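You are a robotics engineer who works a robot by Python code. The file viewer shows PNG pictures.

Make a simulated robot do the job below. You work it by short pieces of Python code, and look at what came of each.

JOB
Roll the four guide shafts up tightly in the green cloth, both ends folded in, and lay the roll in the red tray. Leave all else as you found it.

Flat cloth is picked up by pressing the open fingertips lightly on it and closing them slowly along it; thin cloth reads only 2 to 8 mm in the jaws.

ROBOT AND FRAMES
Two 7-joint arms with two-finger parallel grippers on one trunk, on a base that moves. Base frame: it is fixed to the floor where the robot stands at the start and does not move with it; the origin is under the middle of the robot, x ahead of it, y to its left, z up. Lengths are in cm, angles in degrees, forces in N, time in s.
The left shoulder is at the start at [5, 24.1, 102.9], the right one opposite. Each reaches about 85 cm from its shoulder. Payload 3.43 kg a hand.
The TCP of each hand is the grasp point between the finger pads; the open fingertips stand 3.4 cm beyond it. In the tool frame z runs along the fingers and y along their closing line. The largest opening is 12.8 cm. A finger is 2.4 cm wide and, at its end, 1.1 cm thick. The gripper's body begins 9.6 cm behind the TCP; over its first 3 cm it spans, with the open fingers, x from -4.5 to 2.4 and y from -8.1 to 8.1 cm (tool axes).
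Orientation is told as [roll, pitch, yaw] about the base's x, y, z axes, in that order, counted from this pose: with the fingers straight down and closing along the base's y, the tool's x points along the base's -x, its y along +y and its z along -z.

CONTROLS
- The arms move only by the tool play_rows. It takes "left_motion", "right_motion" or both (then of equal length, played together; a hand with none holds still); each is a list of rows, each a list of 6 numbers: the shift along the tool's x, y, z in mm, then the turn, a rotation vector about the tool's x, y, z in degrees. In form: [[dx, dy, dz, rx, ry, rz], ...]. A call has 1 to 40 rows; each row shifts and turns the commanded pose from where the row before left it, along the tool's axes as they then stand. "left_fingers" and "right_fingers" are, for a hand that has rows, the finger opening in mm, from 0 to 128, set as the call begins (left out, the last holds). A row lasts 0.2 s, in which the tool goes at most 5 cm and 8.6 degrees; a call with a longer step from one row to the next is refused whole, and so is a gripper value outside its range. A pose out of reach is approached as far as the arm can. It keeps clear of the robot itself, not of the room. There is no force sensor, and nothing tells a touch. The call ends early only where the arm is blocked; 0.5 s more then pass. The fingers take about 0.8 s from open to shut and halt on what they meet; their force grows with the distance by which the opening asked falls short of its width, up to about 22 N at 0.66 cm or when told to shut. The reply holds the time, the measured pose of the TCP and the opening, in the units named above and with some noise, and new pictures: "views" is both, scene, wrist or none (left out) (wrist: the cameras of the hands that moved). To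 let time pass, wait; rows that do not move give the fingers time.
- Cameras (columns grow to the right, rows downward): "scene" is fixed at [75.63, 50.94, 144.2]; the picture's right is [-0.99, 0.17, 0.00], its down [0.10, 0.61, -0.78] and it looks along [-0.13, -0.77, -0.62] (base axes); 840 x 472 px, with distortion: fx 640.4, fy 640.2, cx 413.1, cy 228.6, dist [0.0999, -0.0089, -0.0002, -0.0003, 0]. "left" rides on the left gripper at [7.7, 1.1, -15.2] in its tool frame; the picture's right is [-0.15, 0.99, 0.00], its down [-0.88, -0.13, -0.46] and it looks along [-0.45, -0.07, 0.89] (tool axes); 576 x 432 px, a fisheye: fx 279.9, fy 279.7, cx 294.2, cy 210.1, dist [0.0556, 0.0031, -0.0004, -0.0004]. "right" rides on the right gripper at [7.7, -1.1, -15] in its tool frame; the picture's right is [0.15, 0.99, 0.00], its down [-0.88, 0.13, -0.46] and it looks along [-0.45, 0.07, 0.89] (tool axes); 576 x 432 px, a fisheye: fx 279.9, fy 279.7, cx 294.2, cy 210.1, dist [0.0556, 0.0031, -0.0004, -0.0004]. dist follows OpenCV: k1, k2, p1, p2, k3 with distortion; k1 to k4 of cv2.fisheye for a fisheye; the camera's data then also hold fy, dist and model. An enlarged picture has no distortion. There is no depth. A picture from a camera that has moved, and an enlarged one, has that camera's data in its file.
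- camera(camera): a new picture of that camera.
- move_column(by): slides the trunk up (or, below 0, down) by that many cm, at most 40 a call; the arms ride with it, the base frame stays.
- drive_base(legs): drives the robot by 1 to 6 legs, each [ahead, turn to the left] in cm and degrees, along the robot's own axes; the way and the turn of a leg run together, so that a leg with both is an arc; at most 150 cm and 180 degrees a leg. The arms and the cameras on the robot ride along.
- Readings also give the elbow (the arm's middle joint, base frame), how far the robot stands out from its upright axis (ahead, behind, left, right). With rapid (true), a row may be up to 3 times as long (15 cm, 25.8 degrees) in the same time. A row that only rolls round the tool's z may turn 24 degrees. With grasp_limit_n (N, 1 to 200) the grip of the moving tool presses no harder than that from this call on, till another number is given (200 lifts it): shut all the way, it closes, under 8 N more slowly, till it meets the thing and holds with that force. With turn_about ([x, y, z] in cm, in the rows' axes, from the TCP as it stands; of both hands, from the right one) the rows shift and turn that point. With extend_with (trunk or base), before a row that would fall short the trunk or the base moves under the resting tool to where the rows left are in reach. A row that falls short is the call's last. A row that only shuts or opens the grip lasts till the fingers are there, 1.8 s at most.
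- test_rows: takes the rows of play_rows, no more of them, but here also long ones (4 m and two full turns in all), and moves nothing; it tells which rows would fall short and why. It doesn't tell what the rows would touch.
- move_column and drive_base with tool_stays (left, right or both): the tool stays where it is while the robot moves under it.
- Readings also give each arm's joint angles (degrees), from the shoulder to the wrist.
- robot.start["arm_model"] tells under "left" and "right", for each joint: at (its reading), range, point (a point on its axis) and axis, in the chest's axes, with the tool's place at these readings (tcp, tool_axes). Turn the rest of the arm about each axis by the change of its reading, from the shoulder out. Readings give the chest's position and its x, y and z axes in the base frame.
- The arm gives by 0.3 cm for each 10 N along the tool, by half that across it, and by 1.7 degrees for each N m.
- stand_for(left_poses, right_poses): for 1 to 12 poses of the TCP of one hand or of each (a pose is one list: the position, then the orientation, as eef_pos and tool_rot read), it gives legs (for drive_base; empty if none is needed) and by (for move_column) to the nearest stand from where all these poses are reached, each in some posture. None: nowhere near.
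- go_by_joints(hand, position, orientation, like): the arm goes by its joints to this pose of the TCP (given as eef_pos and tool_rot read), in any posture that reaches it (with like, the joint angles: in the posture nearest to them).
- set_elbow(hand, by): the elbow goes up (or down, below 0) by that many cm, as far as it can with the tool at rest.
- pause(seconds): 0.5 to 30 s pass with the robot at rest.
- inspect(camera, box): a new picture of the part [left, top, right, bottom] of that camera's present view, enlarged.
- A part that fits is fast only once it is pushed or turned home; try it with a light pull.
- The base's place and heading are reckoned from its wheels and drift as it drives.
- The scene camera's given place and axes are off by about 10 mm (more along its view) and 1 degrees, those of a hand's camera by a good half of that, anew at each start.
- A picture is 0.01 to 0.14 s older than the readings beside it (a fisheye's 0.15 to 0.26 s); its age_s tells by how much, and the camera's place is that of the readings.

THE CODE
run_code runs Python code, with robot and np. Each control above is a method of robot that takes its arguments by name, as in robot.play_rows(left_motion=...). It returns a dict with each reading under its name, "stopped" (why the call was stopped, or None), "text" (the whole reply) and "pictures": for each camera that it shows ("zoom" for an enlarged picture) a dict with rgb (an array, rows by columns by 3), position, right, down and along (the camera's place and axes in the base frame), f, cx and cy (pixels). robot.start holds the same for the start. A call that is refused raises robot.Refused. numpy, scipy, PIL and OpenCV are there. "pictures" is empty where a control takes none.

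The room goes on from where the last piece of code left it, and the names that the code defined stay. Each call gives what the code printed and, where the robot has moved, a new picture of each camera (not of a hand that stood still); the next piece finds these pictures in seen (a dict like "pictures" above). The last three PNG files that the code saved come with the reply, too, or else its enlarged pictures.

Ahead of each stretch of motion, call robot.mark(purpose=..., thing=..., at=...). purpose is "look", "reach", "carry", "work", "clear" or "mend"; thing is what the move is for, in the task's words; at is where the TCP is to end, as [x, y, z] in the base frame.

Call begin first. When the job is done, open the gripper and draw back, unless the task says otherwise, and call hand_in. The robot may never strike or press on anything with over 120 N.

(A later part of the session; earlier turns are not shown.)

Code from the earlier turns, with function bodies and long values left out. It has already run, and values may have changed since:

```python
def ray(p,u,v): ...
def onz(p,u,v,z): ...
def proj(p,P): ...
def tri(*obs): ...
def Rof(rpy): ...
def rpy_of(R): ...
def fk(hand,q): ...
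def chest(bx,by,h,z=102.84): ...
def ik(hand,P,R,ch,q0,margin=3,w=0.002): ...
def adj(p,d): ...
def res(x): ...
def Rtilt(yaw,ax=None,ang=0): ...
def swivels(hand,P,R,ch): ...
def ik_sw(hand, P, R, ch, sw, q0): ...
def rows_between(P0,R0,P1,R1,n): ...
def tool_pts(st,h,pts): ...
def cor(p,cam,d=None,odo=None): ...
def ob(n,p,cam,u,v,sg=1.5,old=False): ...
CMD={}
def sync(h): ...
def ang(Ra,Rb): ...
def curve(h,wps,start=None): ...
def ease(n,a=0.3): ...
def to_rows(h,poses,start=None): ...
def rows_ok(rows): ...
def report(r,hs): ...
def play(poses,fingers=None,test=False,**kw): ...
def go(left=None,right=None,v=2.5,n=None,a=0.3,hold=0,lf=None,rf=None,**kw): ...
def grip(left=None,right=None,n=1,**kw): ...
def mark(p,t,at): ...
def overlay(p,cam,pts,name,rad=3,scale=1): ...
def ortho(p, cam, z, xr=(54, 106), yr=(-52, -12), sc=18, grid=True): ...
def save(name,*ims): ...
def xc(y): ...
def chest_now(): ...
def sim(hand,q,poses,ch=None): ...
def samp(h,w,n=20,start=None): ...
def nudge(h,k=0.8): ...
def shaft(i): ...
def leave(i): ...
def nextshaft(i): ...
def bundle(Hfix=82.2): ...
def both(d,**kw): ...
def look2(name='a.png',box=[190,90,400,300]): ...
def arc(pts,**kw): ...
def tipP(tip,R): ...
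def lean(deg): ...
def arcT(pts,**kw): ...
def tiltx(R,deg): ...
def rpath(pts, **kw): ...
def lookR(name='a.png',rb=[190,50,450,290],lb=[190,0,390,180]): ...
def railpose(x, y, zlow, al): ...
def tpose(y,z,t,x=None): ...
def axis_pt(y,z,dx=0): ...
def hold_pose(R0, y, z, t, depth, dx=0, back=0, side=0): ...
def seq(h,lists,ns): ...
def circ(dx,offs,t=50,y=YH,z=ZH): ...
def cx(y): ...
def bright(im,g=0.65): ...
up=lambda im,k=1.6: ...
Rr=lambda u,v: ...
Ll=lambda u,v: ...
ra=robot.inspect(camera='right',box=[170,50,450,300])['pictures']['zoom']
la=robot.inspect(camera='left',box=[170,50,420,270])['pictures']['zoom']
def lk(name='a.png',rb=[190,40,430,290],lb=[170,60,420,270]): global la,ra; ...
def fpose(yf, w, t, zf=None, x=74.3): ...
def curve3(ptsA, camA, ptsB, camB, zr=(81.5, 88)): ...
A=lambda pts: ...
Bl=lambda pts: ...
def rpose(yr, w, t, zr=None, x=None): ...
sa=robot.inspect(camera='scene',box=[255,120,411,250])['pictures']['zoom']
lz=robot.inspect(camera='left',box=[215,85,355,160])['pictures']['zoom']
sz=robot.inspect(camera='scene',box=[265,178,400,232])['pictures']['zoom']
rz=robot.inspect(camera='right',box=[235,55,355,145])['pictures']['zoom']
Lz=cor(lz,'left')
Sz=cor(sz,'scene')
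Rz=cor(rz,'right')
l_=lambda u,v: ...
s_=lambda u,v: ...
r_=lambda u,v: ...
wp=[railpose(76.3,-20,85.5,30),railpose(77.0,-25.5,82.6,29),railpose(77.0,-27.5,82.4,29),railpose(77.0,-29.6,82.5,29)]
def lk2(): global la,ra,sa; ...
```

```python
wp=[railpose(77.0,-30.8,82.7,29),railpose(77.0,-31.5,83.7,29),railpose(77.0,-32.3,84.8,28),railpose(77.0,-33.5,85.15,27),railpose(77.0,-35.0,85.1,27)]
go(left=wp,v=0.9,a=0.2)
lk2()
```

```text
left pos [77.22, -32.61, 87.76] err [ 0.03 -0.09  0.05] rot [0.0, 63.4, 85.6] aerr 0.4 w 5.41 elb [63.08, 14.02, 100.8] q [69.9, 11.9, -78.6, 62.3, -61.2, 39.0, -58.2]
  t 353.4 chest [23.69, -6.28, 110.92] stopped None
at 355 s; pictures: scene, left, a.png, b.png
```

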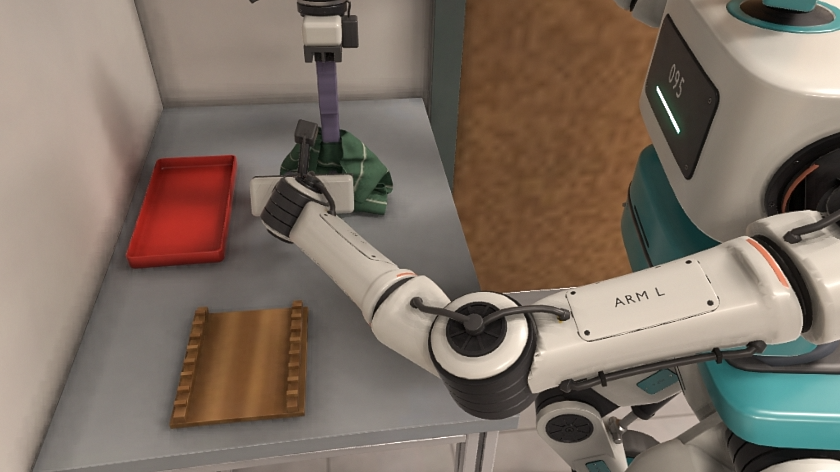

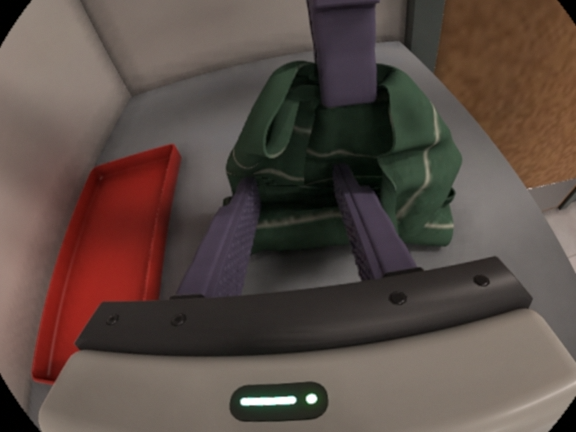

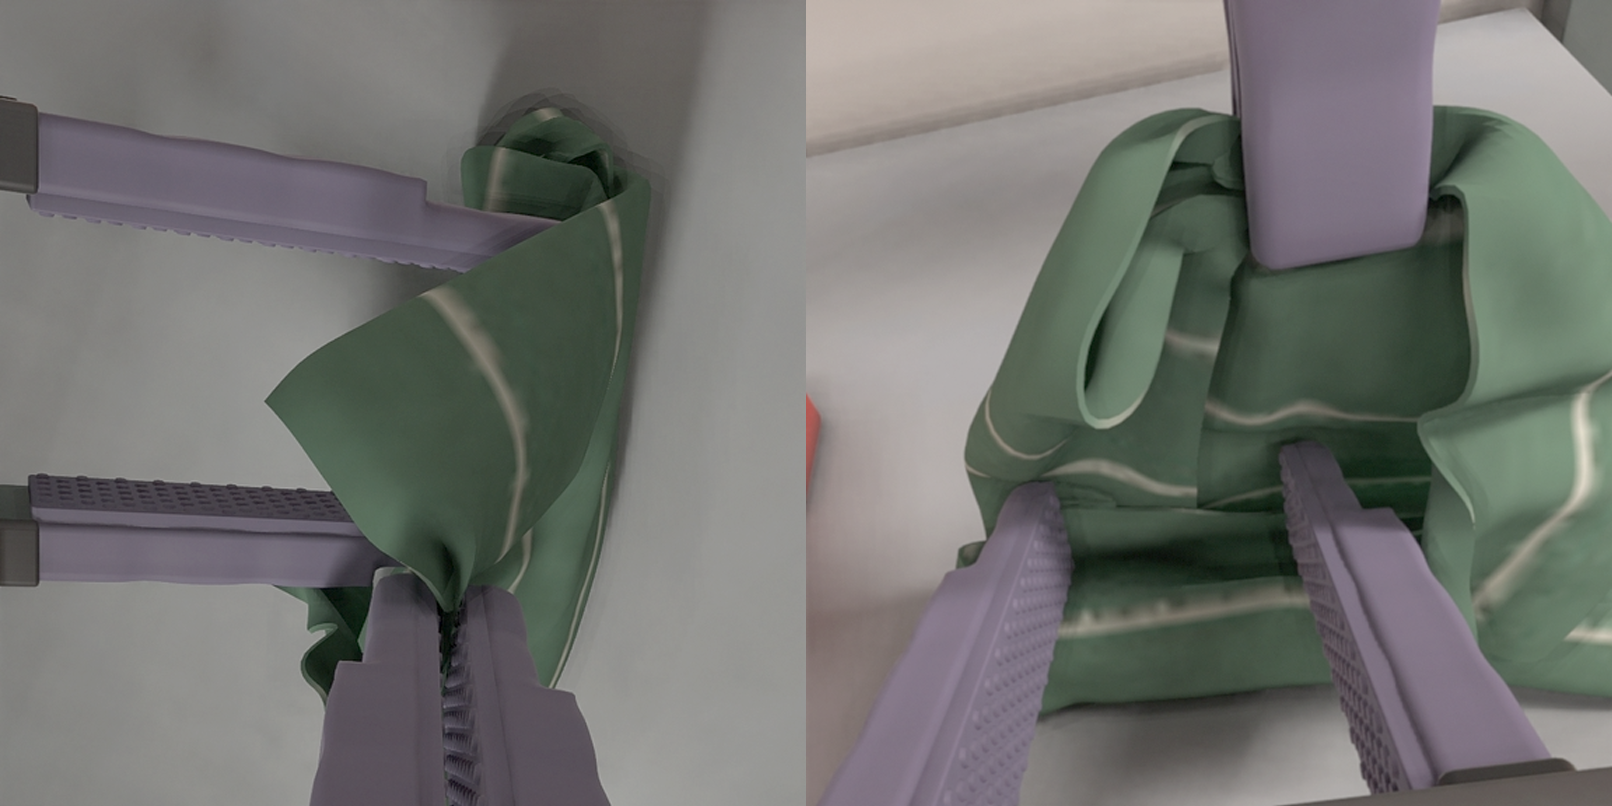

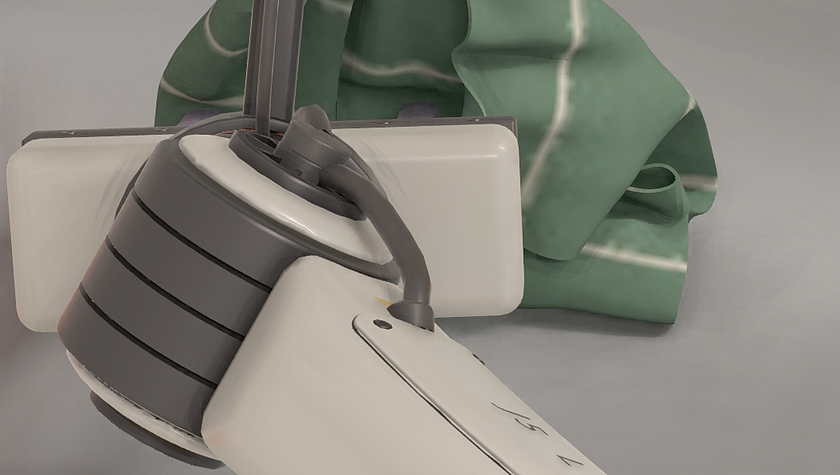

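```python
R_=cor(ra,'right'); L_=cor(la,'left'); S_=cor(sa,'scene'); k=1.4
for uv in [(1045,715),(1150,700),(1250,692),(1330,687),(1520,690),(1600,695)]: print('rear bottom',onz(*Ll(*uv),82.5))
for uv in [(650,185),(642,280),(632,400),(615,520),(590,620)]: print('front',onz(*Rr(*uv),82.8))
for uv in [(465,160),(466,200)]: print('far rear',onz(*Rr(*uv),83.2))
for uv in [(672,322),(560,312)]: print('rear S',onz(S_,*uv,82.4))
lz=robot.inspect(camera='left',box=[350,150,470,270])['pictures']['zoom']; Lz=cor(lz,'left')
rz=robot.inspect(camera='right',box=[280,55,350,125])['pictures']['zoom']; Rz=cor(rz,'right')
save('a.png',up(bright(rz['rgb']),1.4),up(bright(lz['rgb']),1.4))
for z in (83.5,84,84.5,85): print(z,'s1 mid',onz(*Ll(1200,608),z),'A edge',onz(*Ll(1200,510),z),'s1 far R',onz(*Rr(497,180),z))
```

```text
rear bottom [ 81.43 -33.06  82.5 ]
rear bottom [ 78.61 -32.89  82.5 ]
rear bottom [ 76.02 -32.56  82.5 ]
rear bottom [ 74.   -32.26  82.5 ]
rear bottom [ 69.56 -31.18  82.5 ]
rear bottom [ 67.83 -30.66  82.5 ]
front [ 81.73 -37.41  82.8 ]
front [ 79.55 -37.57  82.8 ]
front [ 76.57 -37.79  82.8 ]
front [ 73.3  -37.85  82.8 ]
front [ 70.28 -37.59  82.8 ]
far rear [ 81.92 -32.82  83.2 ]
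far rear [ 81.03 -32.93  83.2 ]
rear S [ 66.61 -30.01  82.4 ]
rear S [ 69.97 -30.94  82.4 ]
83.5 s1 mid [ 76.85 -34.76  83.5 ] A edge [ 76.3  -38.15  83.5 ] s1 far R [ 81.54 -33.68  83.5 ]
84 s1 mid [ 76.85 -34.41  84.  ] A edge [ 76.31 -37.71  84.  ] s1 far R [ 81.54 -33.71  84.  ]
84.5 s1 mid [ 76.85 -34.07  84.5 ] A edge [ 76.33 -37.26  84.5 ] s1 far R [ 81.54 -33.75  84.5 ]
85 s1 mid [ 76.84 -33.72  85.  ] A edge [ 76.34 -36.82  85.  ] s1 far R [ 81.54 -33.78  85.  ]
at 355 s; pictures: a.png
```

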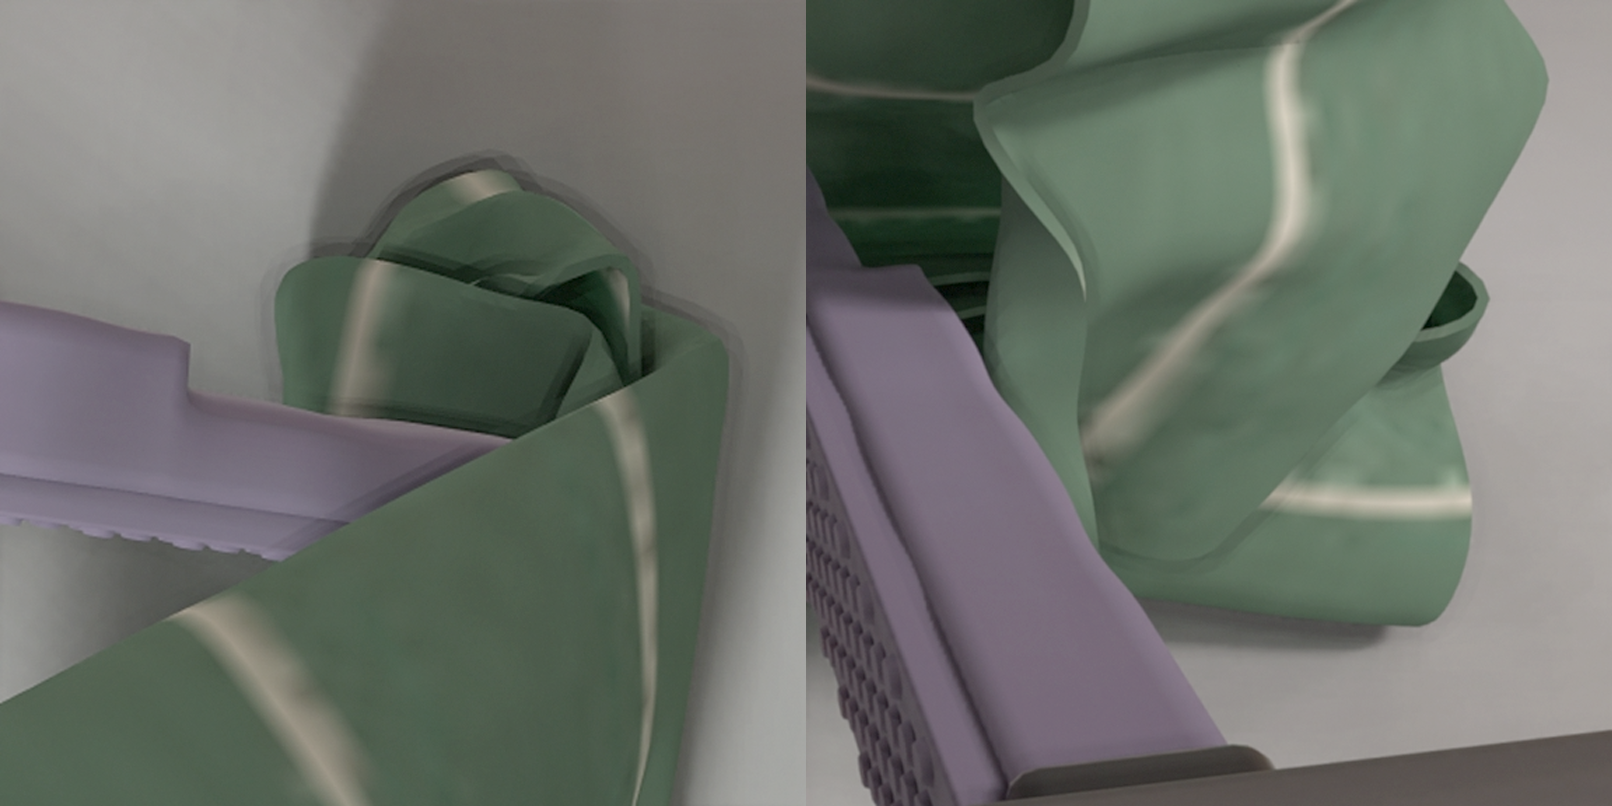

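```python
mark('work','green cloth: stroke the start flap forward over the shafts',railpose(74.0,-34.8,85.1,27)[0])
go(left=[railpose(76.6,-34.9,85.9,27)],n=2,a=0)
go(left=[railpose(74.4,-33.5,86.2,27),railpose(74.2,-30.0,85.6,28),railpose(74.2,-28.6,83.6,29),railpose(74.2,-29.0,82.45,29),railpose(74.1,-31.7,82.5,29)],v=1.5,a=0.15,lf=11.3)
lk2()
```

```text
left pos [76.92, -32.43, 88.58] err [ 0.13 -0.01  0.07] rot [0.0, 63.4, 85.6] aerr 0.4 w 5.41 elb [63.91, 14.83, 101.71] q [71.7, 13.2, -80.9, 64.9, -59.8, 37.4, -56.6]
  t 355.3 chest [23.69, -6.28, 110.9] stopped None
left pos [74.41, -29.17, 85.15] err [ 0.13  0.14 -0.05] rot [0.0, 61.2, 85.9] aerr 0.3 w 11.28 elb [62.92, 18.25, 100.5] q [69.3, 19.7, -84.3, 74.8, -63.5, 33.4, -53.1]
  t 358.0 chest [23.68, -6.27, 110.9] stopped None
at 358 s; pictures: scene, left, a.png, b.png
```

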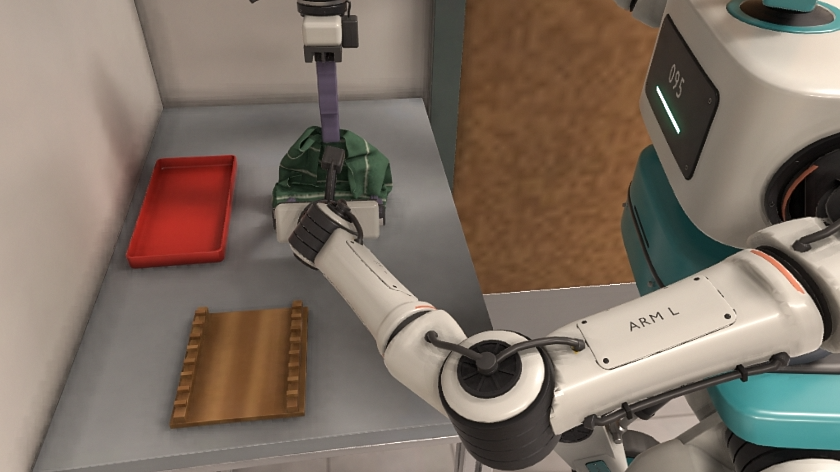

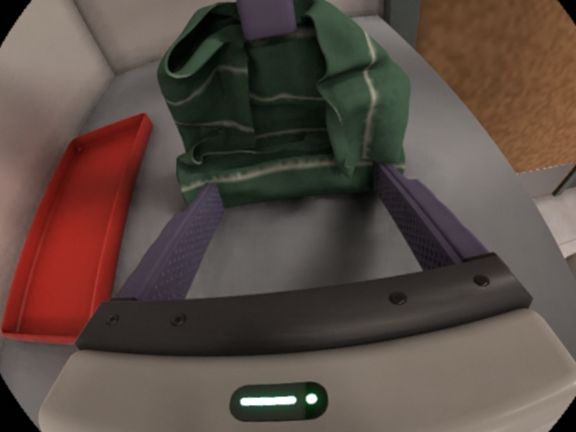

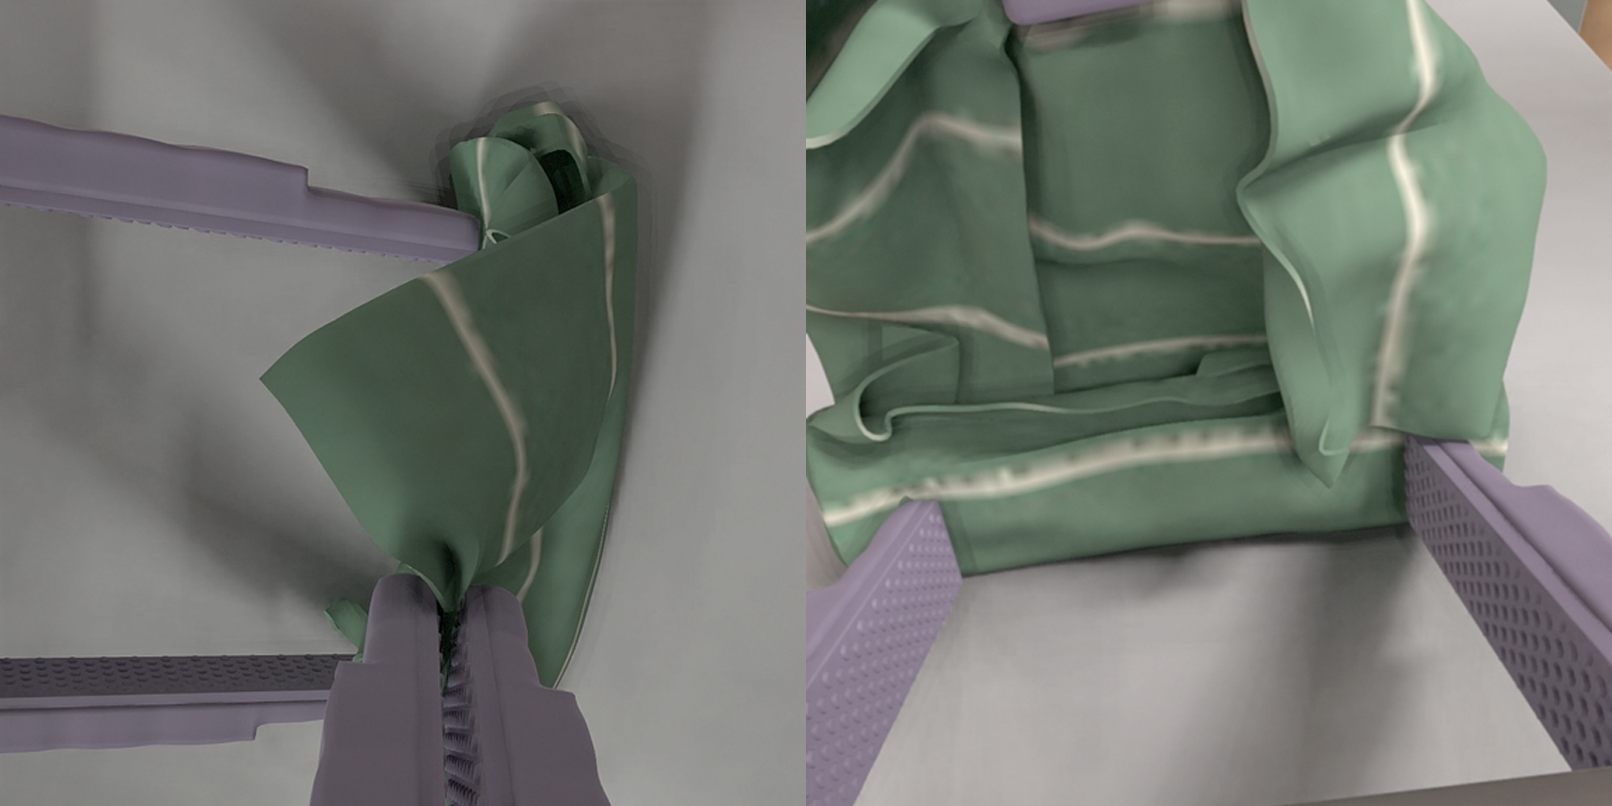

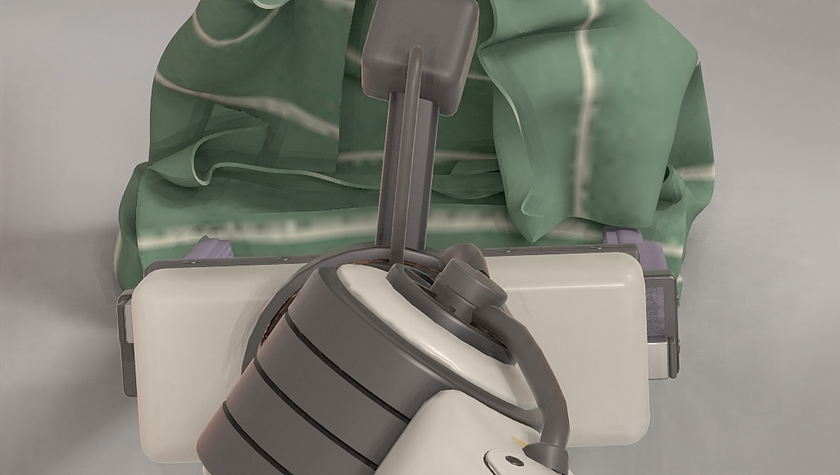

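```python
mark('work','green cloth: draw the wrap taut round the shafts',tpose(-33.0,95.5,6,73.8)[0])
go(right=[tpose(-33.0,95.5,6,73.8)],left=[railpose(74.1,-32.1,82.45,29)],n=7)
lk2()
```

```text
left pos [74.4, -29.56, 85.21] err [0.12 0.15 0.06] rot [0.0, 61.2, 85.9] aerr 0.3 w 11.28 elb [63.38, 17.76, 100.64] q [69.3, 19.1, -84.3, 74.3, -63.6, 33.2, -53.0]
right pos [73.76, -33.43, 98.72] err [-0.01 -0.08 -0.16] rot [-6.1, 0.0, 175.5] aerr 0.2 w 0.36 elb [46.55, -49.04, 119.36] q [108.5, 27.3, -100.4, 70.7, -68.8, 90.5, 34.2]
  t 360.1 chest [23.69, -6.28, 110.9] stopped None
at 360 s; pictures: scene, right, left, a.png, b.png
```

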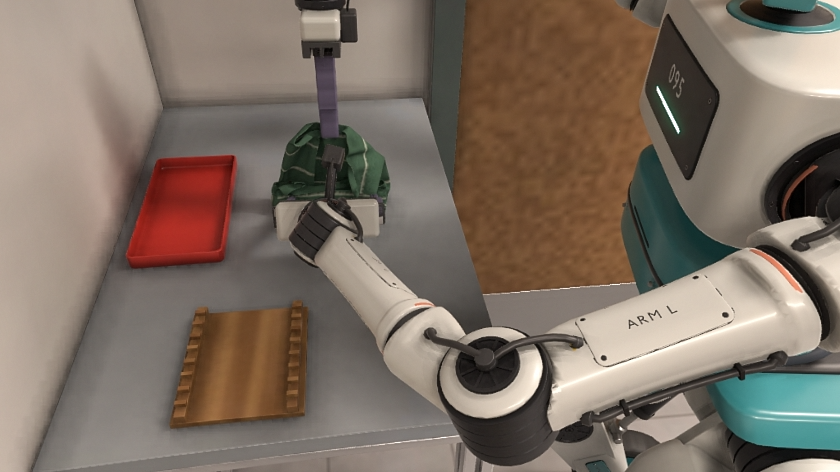

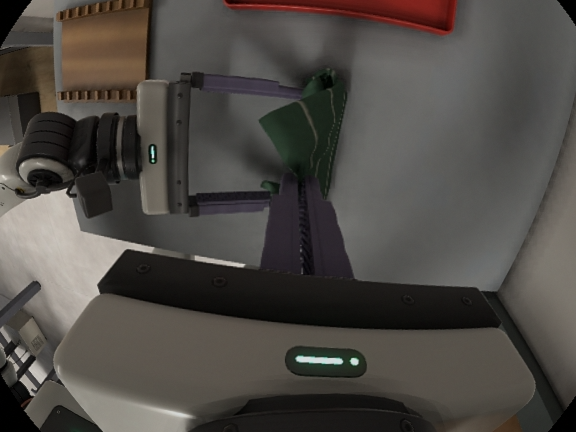

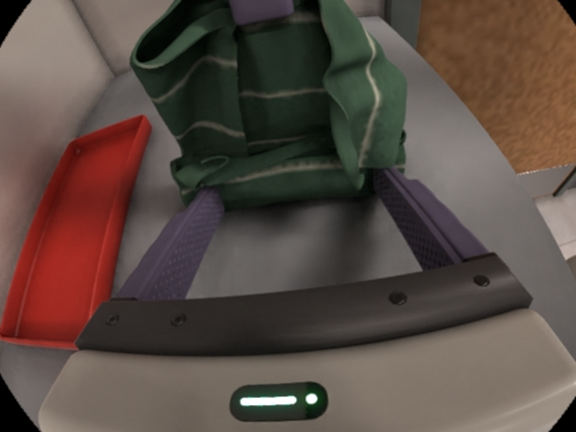

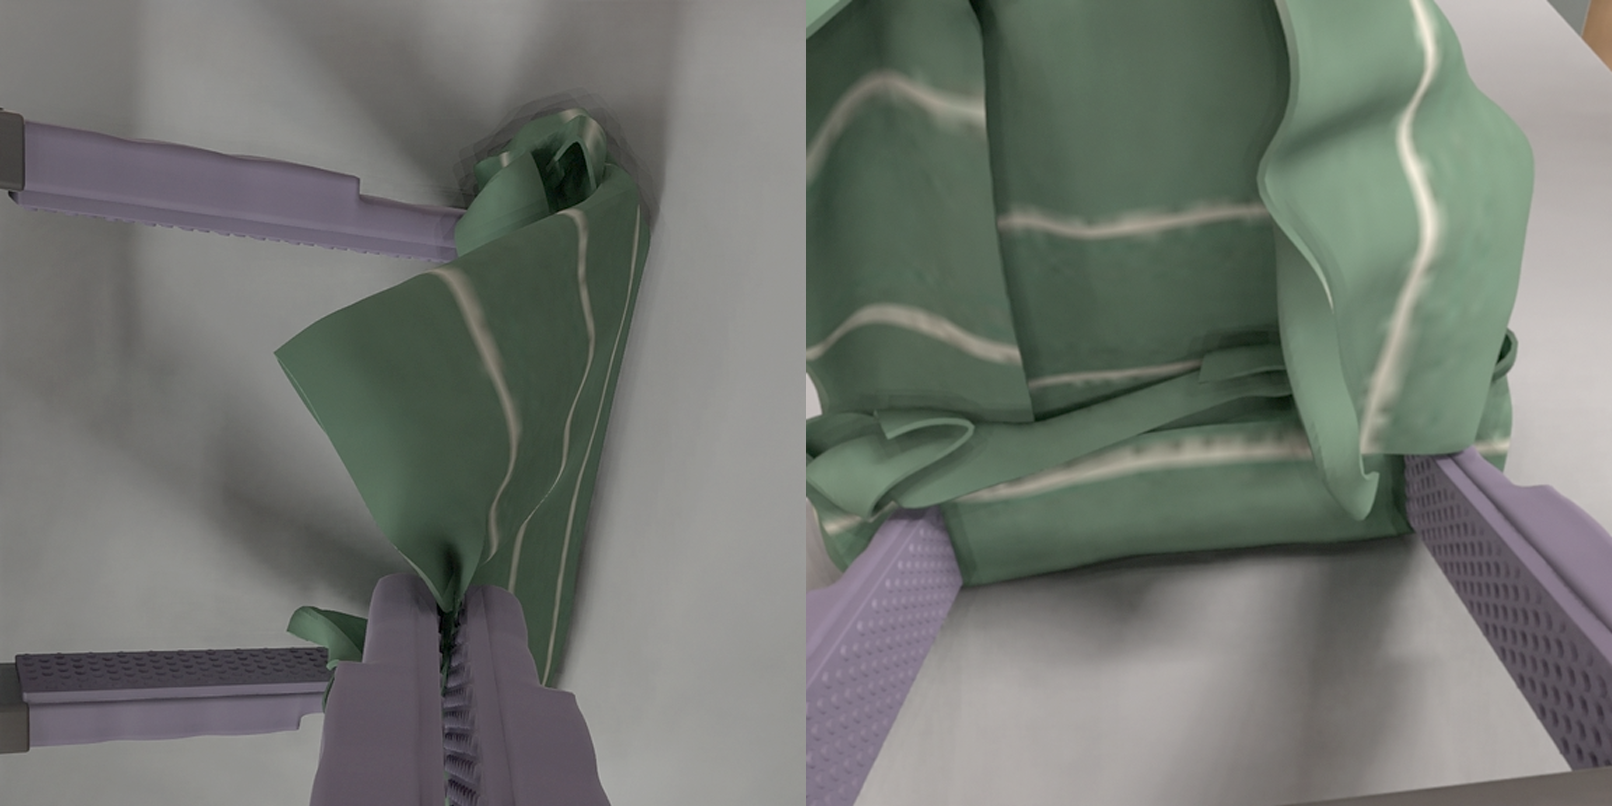

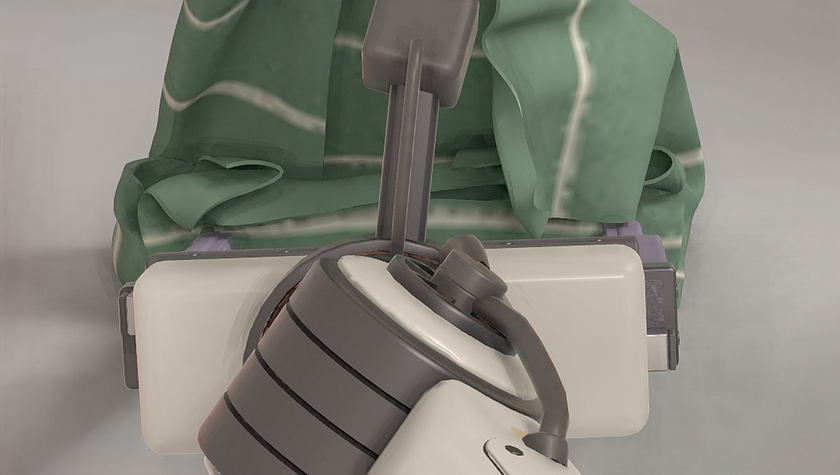

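```python
mark('work','green cloth: tuck the start edge down in front of the shafts',railpose(75.8,-35.2,84.95,27)[0])
go(right=[tpose(-38.3,95.3,10,73.5)],left=[railpose(75.0,-31.0,82.6,29),railpose(75.9,-31.2,82.7,29)],n=6,lf=6.8)
go(left=[railpose(75.9,-31.9,82.9,29),railpose(75.9,-32.2,83.9,29),railpose(75.9,-32.8,84.9,28),railpose(75.8,-34.0,85.15,27),railpose(75.8,-35.3,84.9,27)],v=0.9,a=0.2)
lk2()
```

```text
left pos [76.05, -28.84, 85.52] err [-0.03 -0.03  0.12] rot [0.1, 61.2, 85.9] aerr 0.2 w 6.76 elb [63.23, 17.86, 100.28] q [68.9, 19.0, -82.1, 71.0, -61.7, 36.5, -56.5]
right pos [73.49, -38.91, 98.46] err [ 0.03 -0.02 -0.19] rot [-9.8, 0.0, 175.6] aerr 0.2 w 0.36 elb [44.69, -51.96, 118.66] q [108.0, 33.8, -101.1, 68.6, -67.0, 90.4, 25.7]
  t 361.9 chest [23.7, -6.29, 110.94] stopped None
left pos [76.01, -32.78, 87.64] err [0.02 0.04 0.13] rot [0.0, 63.0, 85.6] aerr 0.1 w 6.75 elb [63.12, 14.64, 100.86] q [70.5, 12.7, -81.0, 65.4, -61.5, 36.6, -55.8]
  t 364.2 chest [23.69, -6.28, 110.94] stopped None
at 364 s; pictures: scene, right, left, a.png, b.png
```

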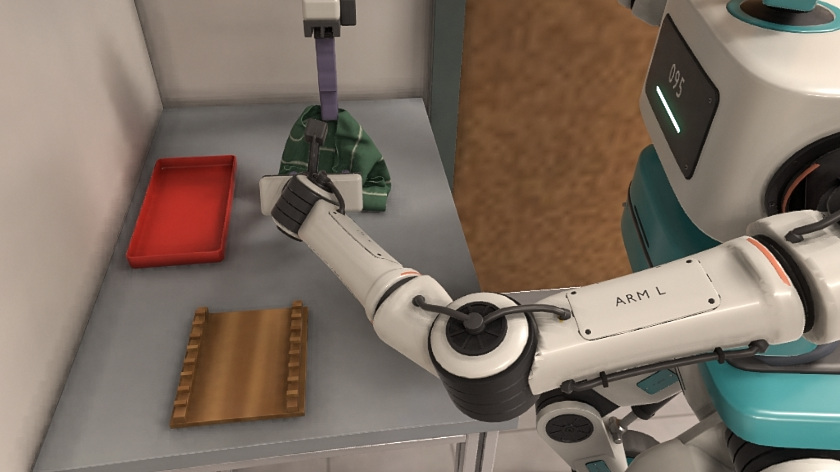

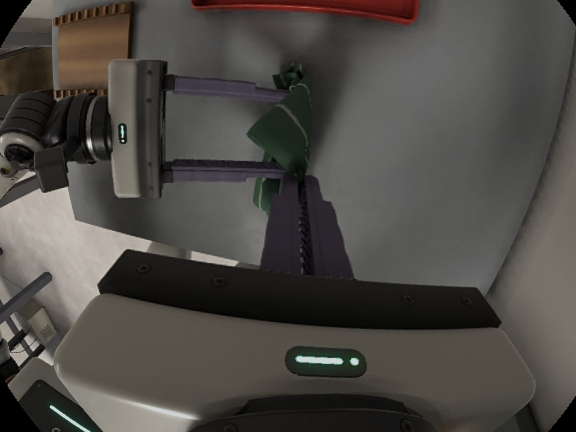

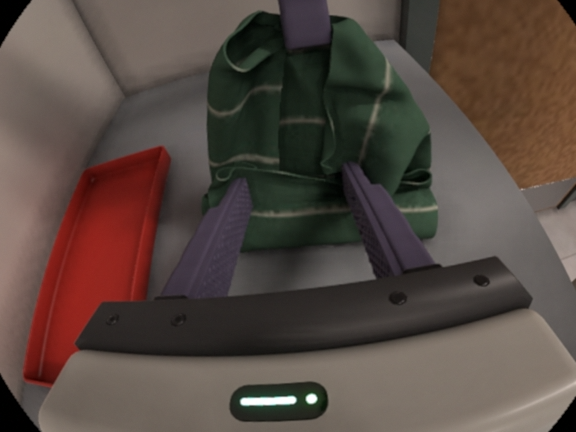

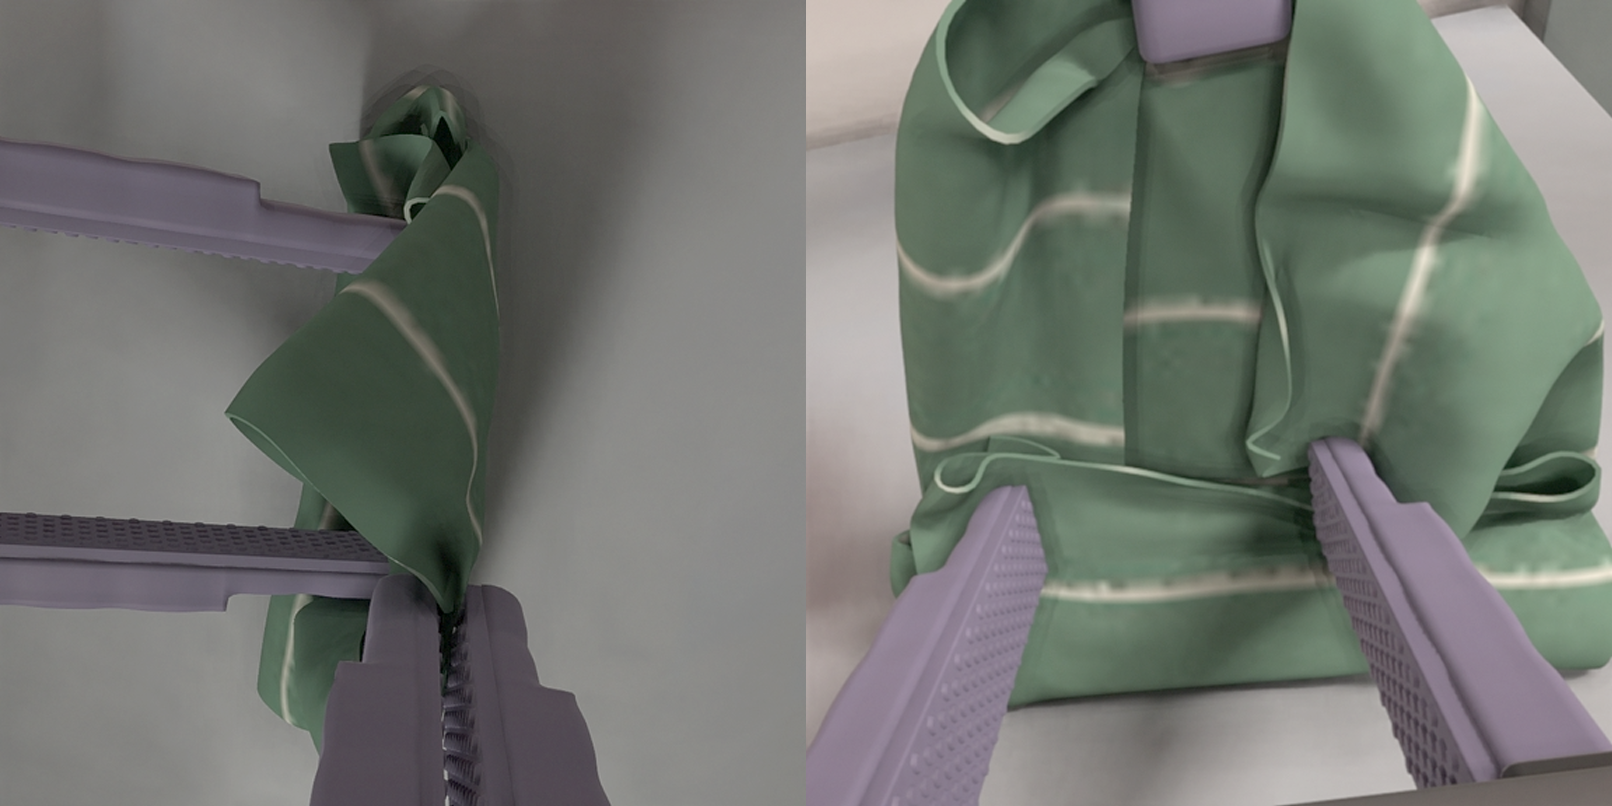

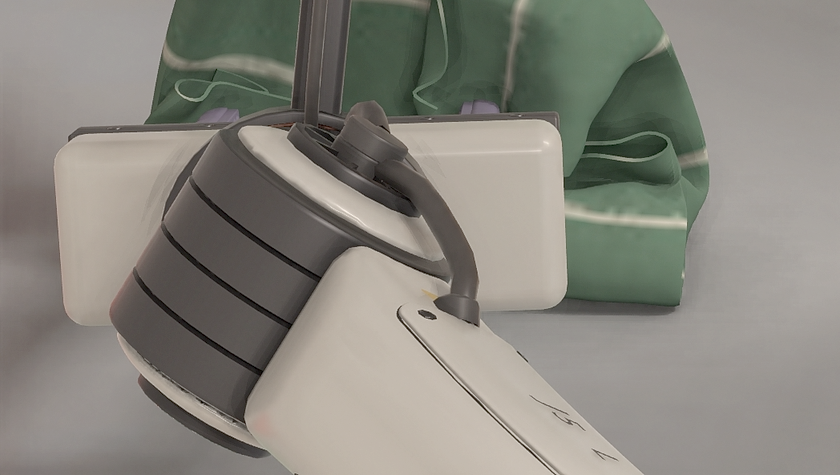

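```python
R_=cor(ra,'right'); L_=cor(la,'left'); S_=cor(sa,'scene'); k=1.4
for uv in [(1015,707),(1150,695),(1330,678),(1600,668)]: print('rear bottom',onz(*Ll(*uv),82.5))
for uv in [(497,165),(500,200)]: print('front',onz(*Rr(*uv),82.8))
for uv in [(332,145),(345,210),(298,520),(260,680)]: print('rear R',onz(*Rr(*uv),83.3))
print('s1',curve3(A([(372,150),(390,205),(330,520),(295,610),(287,680)]),R_,Bl([(900,590),(1045,590),(1150,595),(1250,583),(1330,578),(1520,580),(1610,578)]),L_))
print('s3 flap',tri(Rr(440,192),Ll(905,250)))
print('B far corner',tri(Rr(226,413),Ll(1005,142)))
def invol(th,C1,C4,Lf,r1=0.95,r4=1.35):
    # th: direction of the free part above the horizontal, toward +y; returns tip (y,z)
    d=np.array([np.cos(np.radians(th)),np.sin(np.radians(th))]); nrm=np.array([-d[1],d[0]])
    D=np.array(C4)-np.array(C1); dist=np.linalg.norm(D); a0=np.degrees(np.arctan2(D[1],D[0])+np.arcsin((r4-r1)/dist))
    if th>=a0: return np.array(C1)+r1*nrm+(Lf-r1*np.radians(90-th))*d
    used=r1*np.radians(90-a0)+np.sqrt(dist**2-(r4-r1)**2)+r4*np.radians(a0-th)
    return np.array(C4)+r4*nrm+(Lf-used)*d
for th in (72,60,45,30,15,0,-12): print(th,invol(th,(-36.15,82.85),(-34.6,83.9),13.15))
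```

```text
rear bottom [ 80.9  -33.65  82.5 ]
rear bottom [ 77.3  -33.22  82.5 ]
rear bottom [ 72.69 -32.69  82.5 ]
rear bottom [ 66.33 -31.54  82.5 ]
front [ 81.63 -37.21  82.8 ]
front [ 80.82 -37.38  82.8 ]
rear R [ 81.74 -32.97  83.3 ]
rear R [ 80.25 -33.39  83.3 ]
rear R [ 71.78 -32.41  83.3 ]
rear R [ 66.42 -31.35  83.3 ]
s1 [[ 81.65 -34.74  86.69   0.7 ]
 [ 80.52 -35.07  85.81   0.66]
 [ 72.48 -33.84  85.26   0.27]
 [ 69.76 -32.97  85.42   0.36]
 [ 67.34 -32.69  84.99   0.42]]
s3 flap (array([ 80.32, -37.56,  93.16]), [0.66, 0.66])
B far corner (array([ 77.06, -34.46,  96.03]), [0.2, 0.2])
72 [-33.08  95.37]
60 [-30.65  94.28]
45 [-28.08  92.33]
30 [-26.43  90.17]
15 [-25.43  87.76]
0 [-25.1   85.25]
-12 [-25.3  83.3]
at 364 s; pictures: none, as the robot has not moved
```

```python
wr=[tpose(-35.0,95.4,10,73.7),tpose(-33.0,95.25,10,73.9),tpose(-30.7,94.2,11,74.1),tpose(-28.1,92.3,13,74.3)]
wl=[railpose(76.0,-35.1,85.0,27),railpose(76.2,-33.8,85.5,27),railpose(76.4,-31.2,85.4,27),railpose(76.5,-29.5,83.8,28),railpose(76.5,-29.0,82.8,28)]
mark('work','green cloth: lay the outer layer snugly over the shafts',wr[-1][0])
cr,_=curve('right',wr); cl,_=curve('left',wl)
n=16; pr=[cr(t) for t in ease(n,0.2)]; pl=[CMD['left']]*4+[cl(t) for t in ease(n-4,0.2)]
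for a,b in zip(pl,pr): print((a[0]+3.4*a[1][:,2]+1.2*a[1][:,0])[1:],(b[0]+3.4*b[1][:,2])[1:])
print(rows_ok(to_rows('left',pl)),rows_ok(to_rows('right',pr)))
t=play({'left':pl,'right':pr},test=True)
```

```text
[-36.39  87.04] [-38.17  95.31]
[-36.39  87.04] [-37.77  95.34]
[-36.39  87.04] [-37.1   95.37]
[-36.39  87.04] [-36.24  95.39]
[-36.28  87.09] [-35.39  95.4 ]
[-35.89  87.29] [-34.54  95.39]
[-35.12  87.61] [-33.68  95.33]
[-34.34  87.63] [-32.85  95.23]
[-33.5   87.61] [-32.03  94.95]
[-32.7   87.57] [-31.25  94.52]
[-32.01  87.45] [-30.49  94.08]
[-31.37  86.94] [-29.76  93.62]
[-30.82  86.22] [-29.05  93.1 ]
[-30.4   85.54] [-28.51  92.67]
[-30.18  85.08] [-28.2   92.39]
[-30.12  84.92] [-28.1  92.3]
True True
every row is in reach
at 364 s; pictures: scene
```

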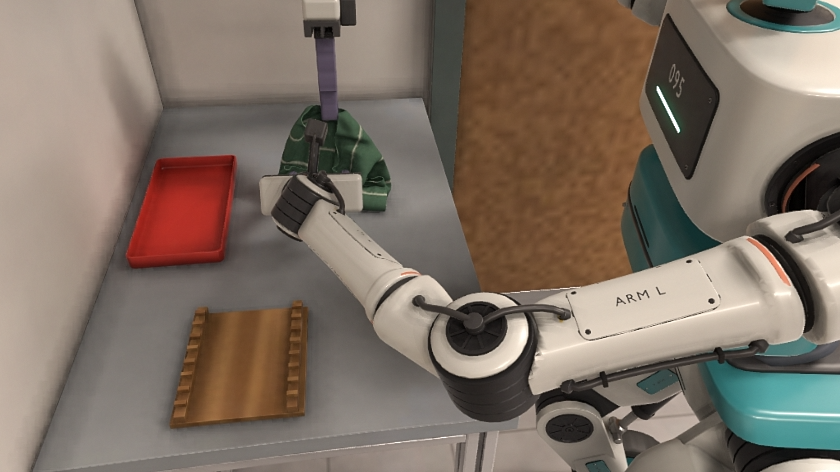

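```python
pl=[CMD['left']]*5+[cl(t) for t in ease(12,0.2)]; pr=pr+[pr[-1]]
r=play({'left':pl,'right':pr})
lk2()
```

```text
left pos [76.82, -26.38, 85.54] err [0.14 0.19 0.08] rot [-0.3, 62.5, 85.5] aerr 0.5 w 6.76 elb [62.77, 19.84, 99.75] q [66.7, 22.4, -79.2, 72.4, -60.7, 38.2, -59.8]
right pos [74.13, -29.09, 95.32] err [-0.11 -0.23 -0.29] rot [-12.7, 0.3, 175.7] aerr 0.4 w 0.36 elb [47.51, -48.67, 117.45] q [104.1, 26.5, -99.5, 73.4, -67.0, 82.9, 36.6]
  t 368.0 chest [23.69, -6.28, 110.94] stopped None
at 368 s; pictures: scene, right, left, a.png, b.png
```

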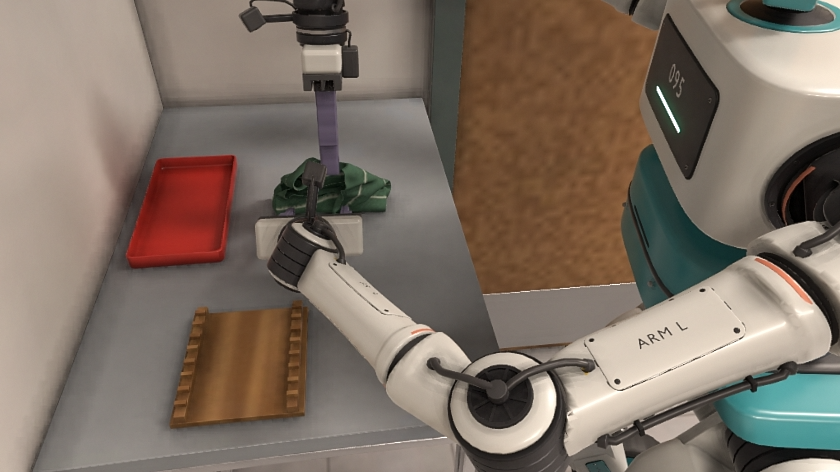

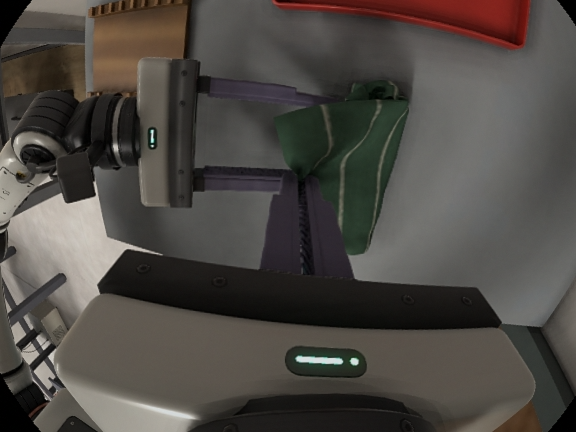

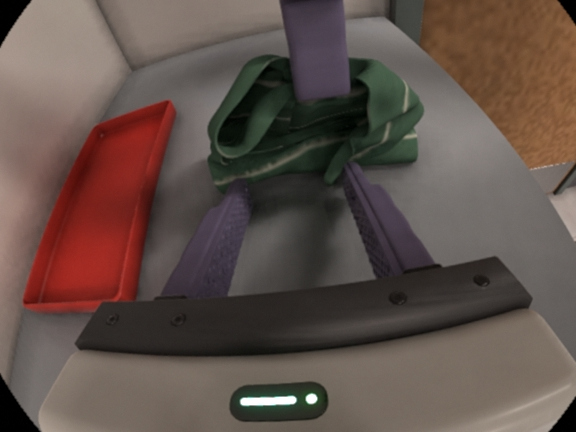

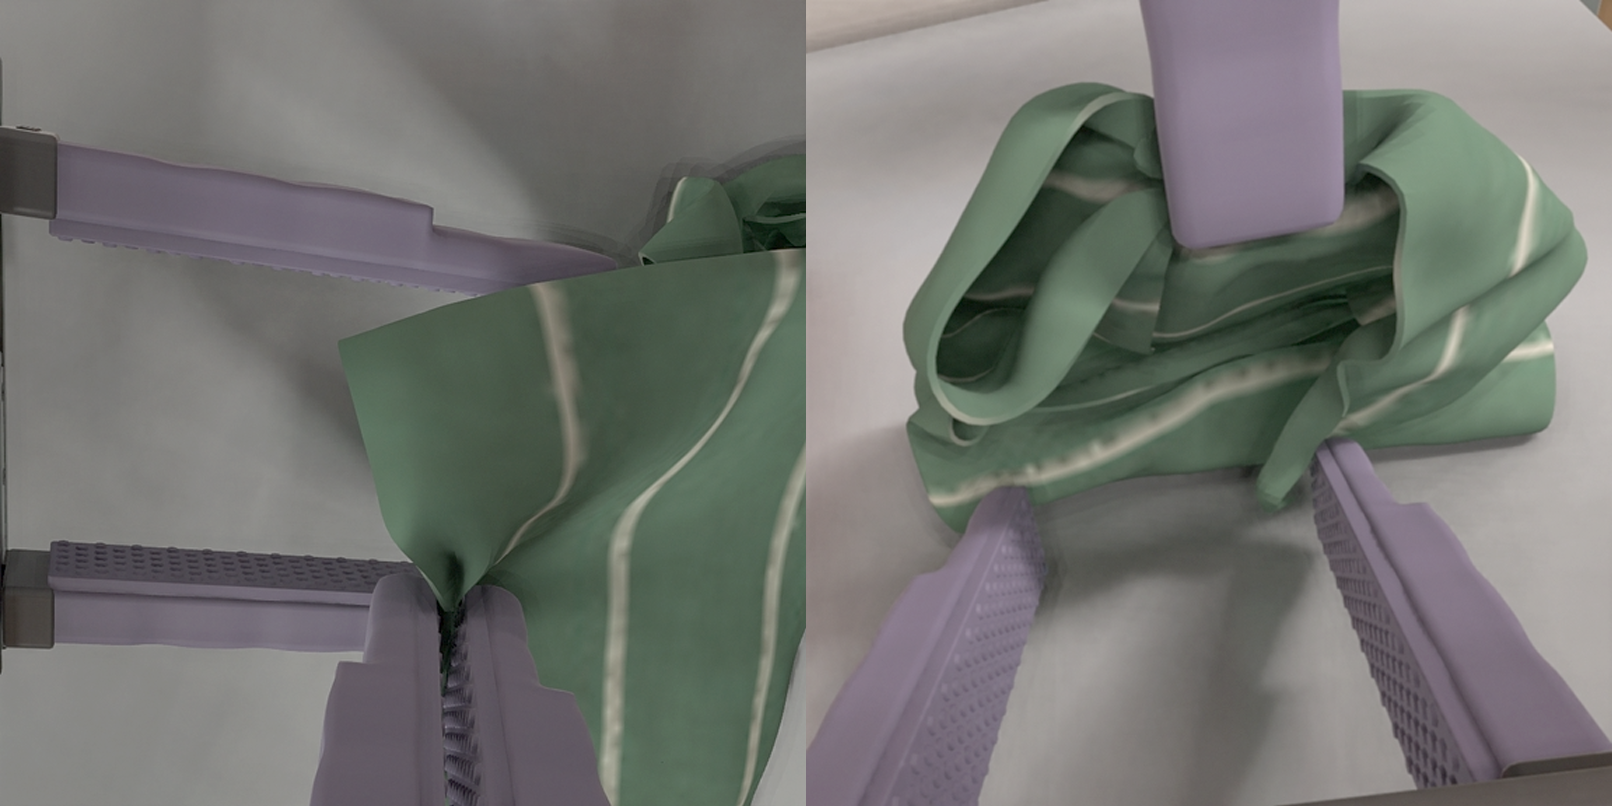

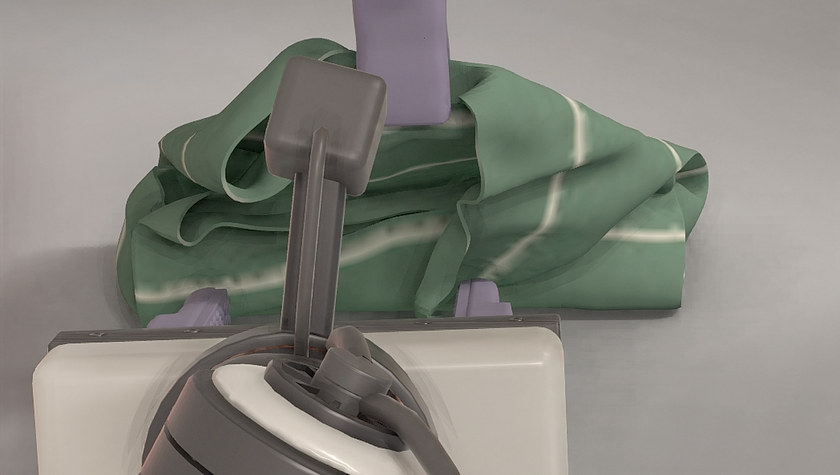

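```python
L_=cor(la,'left'); S_=cor(sa,'scene'); k=1.4
print('near corner',tri(Ll(1272,503),(S_,425,315)),[onz(*Ll(1272,503),z) for z in (83,84,85)])
print('far rear',onz(*Ll(955,530),82.4),'mid',onz(*Ll(1200,474),82.4),'near',onz(*Ll(1540,432),82.4))
mark('work','green cloth: spread the free end and hold the start flap snug',railpose(74.1,-31.9,82.6,28)[0])
go(left=[railpose(76.6,-27.0,82.7,28)],n=3)
go(left=[railpose(76.9,-27.3,82.7,28),railpose(76.9,-30.3,82.7,28)],n=6,lf=0.3)
lk2()
```

```text
near corner (array([ 74.17, -29.31,  83.89]), [0.02, 0.02]) [array([ 74.07, -30.05,  83.  ]), array([ 74.21, -29.21,  84.  ]), array([ 74.34, -28.37,  85.  ])]
far rear [ 82.71 -31.94  82.4 ] mid [ 75.69 -32.12  82.4 ] near [ 66.64 -31.08  82.4 ]
left pos [76.91, -24.48, 85.43] err [0.13 0.09 0.07] rot [0.0, 62.5, 85.6] aerr 0.5 w 6.76 elb [62.29, 21.44, 99.3] q [66.0, 25.5, -78.5, 74.8, -60.2, 38.9, -60.6]
  t 368.8 chest [23.69, -6.27, 110.94] stopped None
left pos [77.27, -27.87, 85.39] err [ 0.19 -0.    0.03] rot [0.0, 62.2, 85.4] aerr 0.4 w 0.3 elb [62.71, 18.0, 99.61] q [67.2, 19.4, -78.9, 68.8, -60.8, 39.0, -60.2]
  t 370.3 chest [23.69, -6.29, 110.94] stopped None
at 370 s; pictures: scene, left, a.png, b.png
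```

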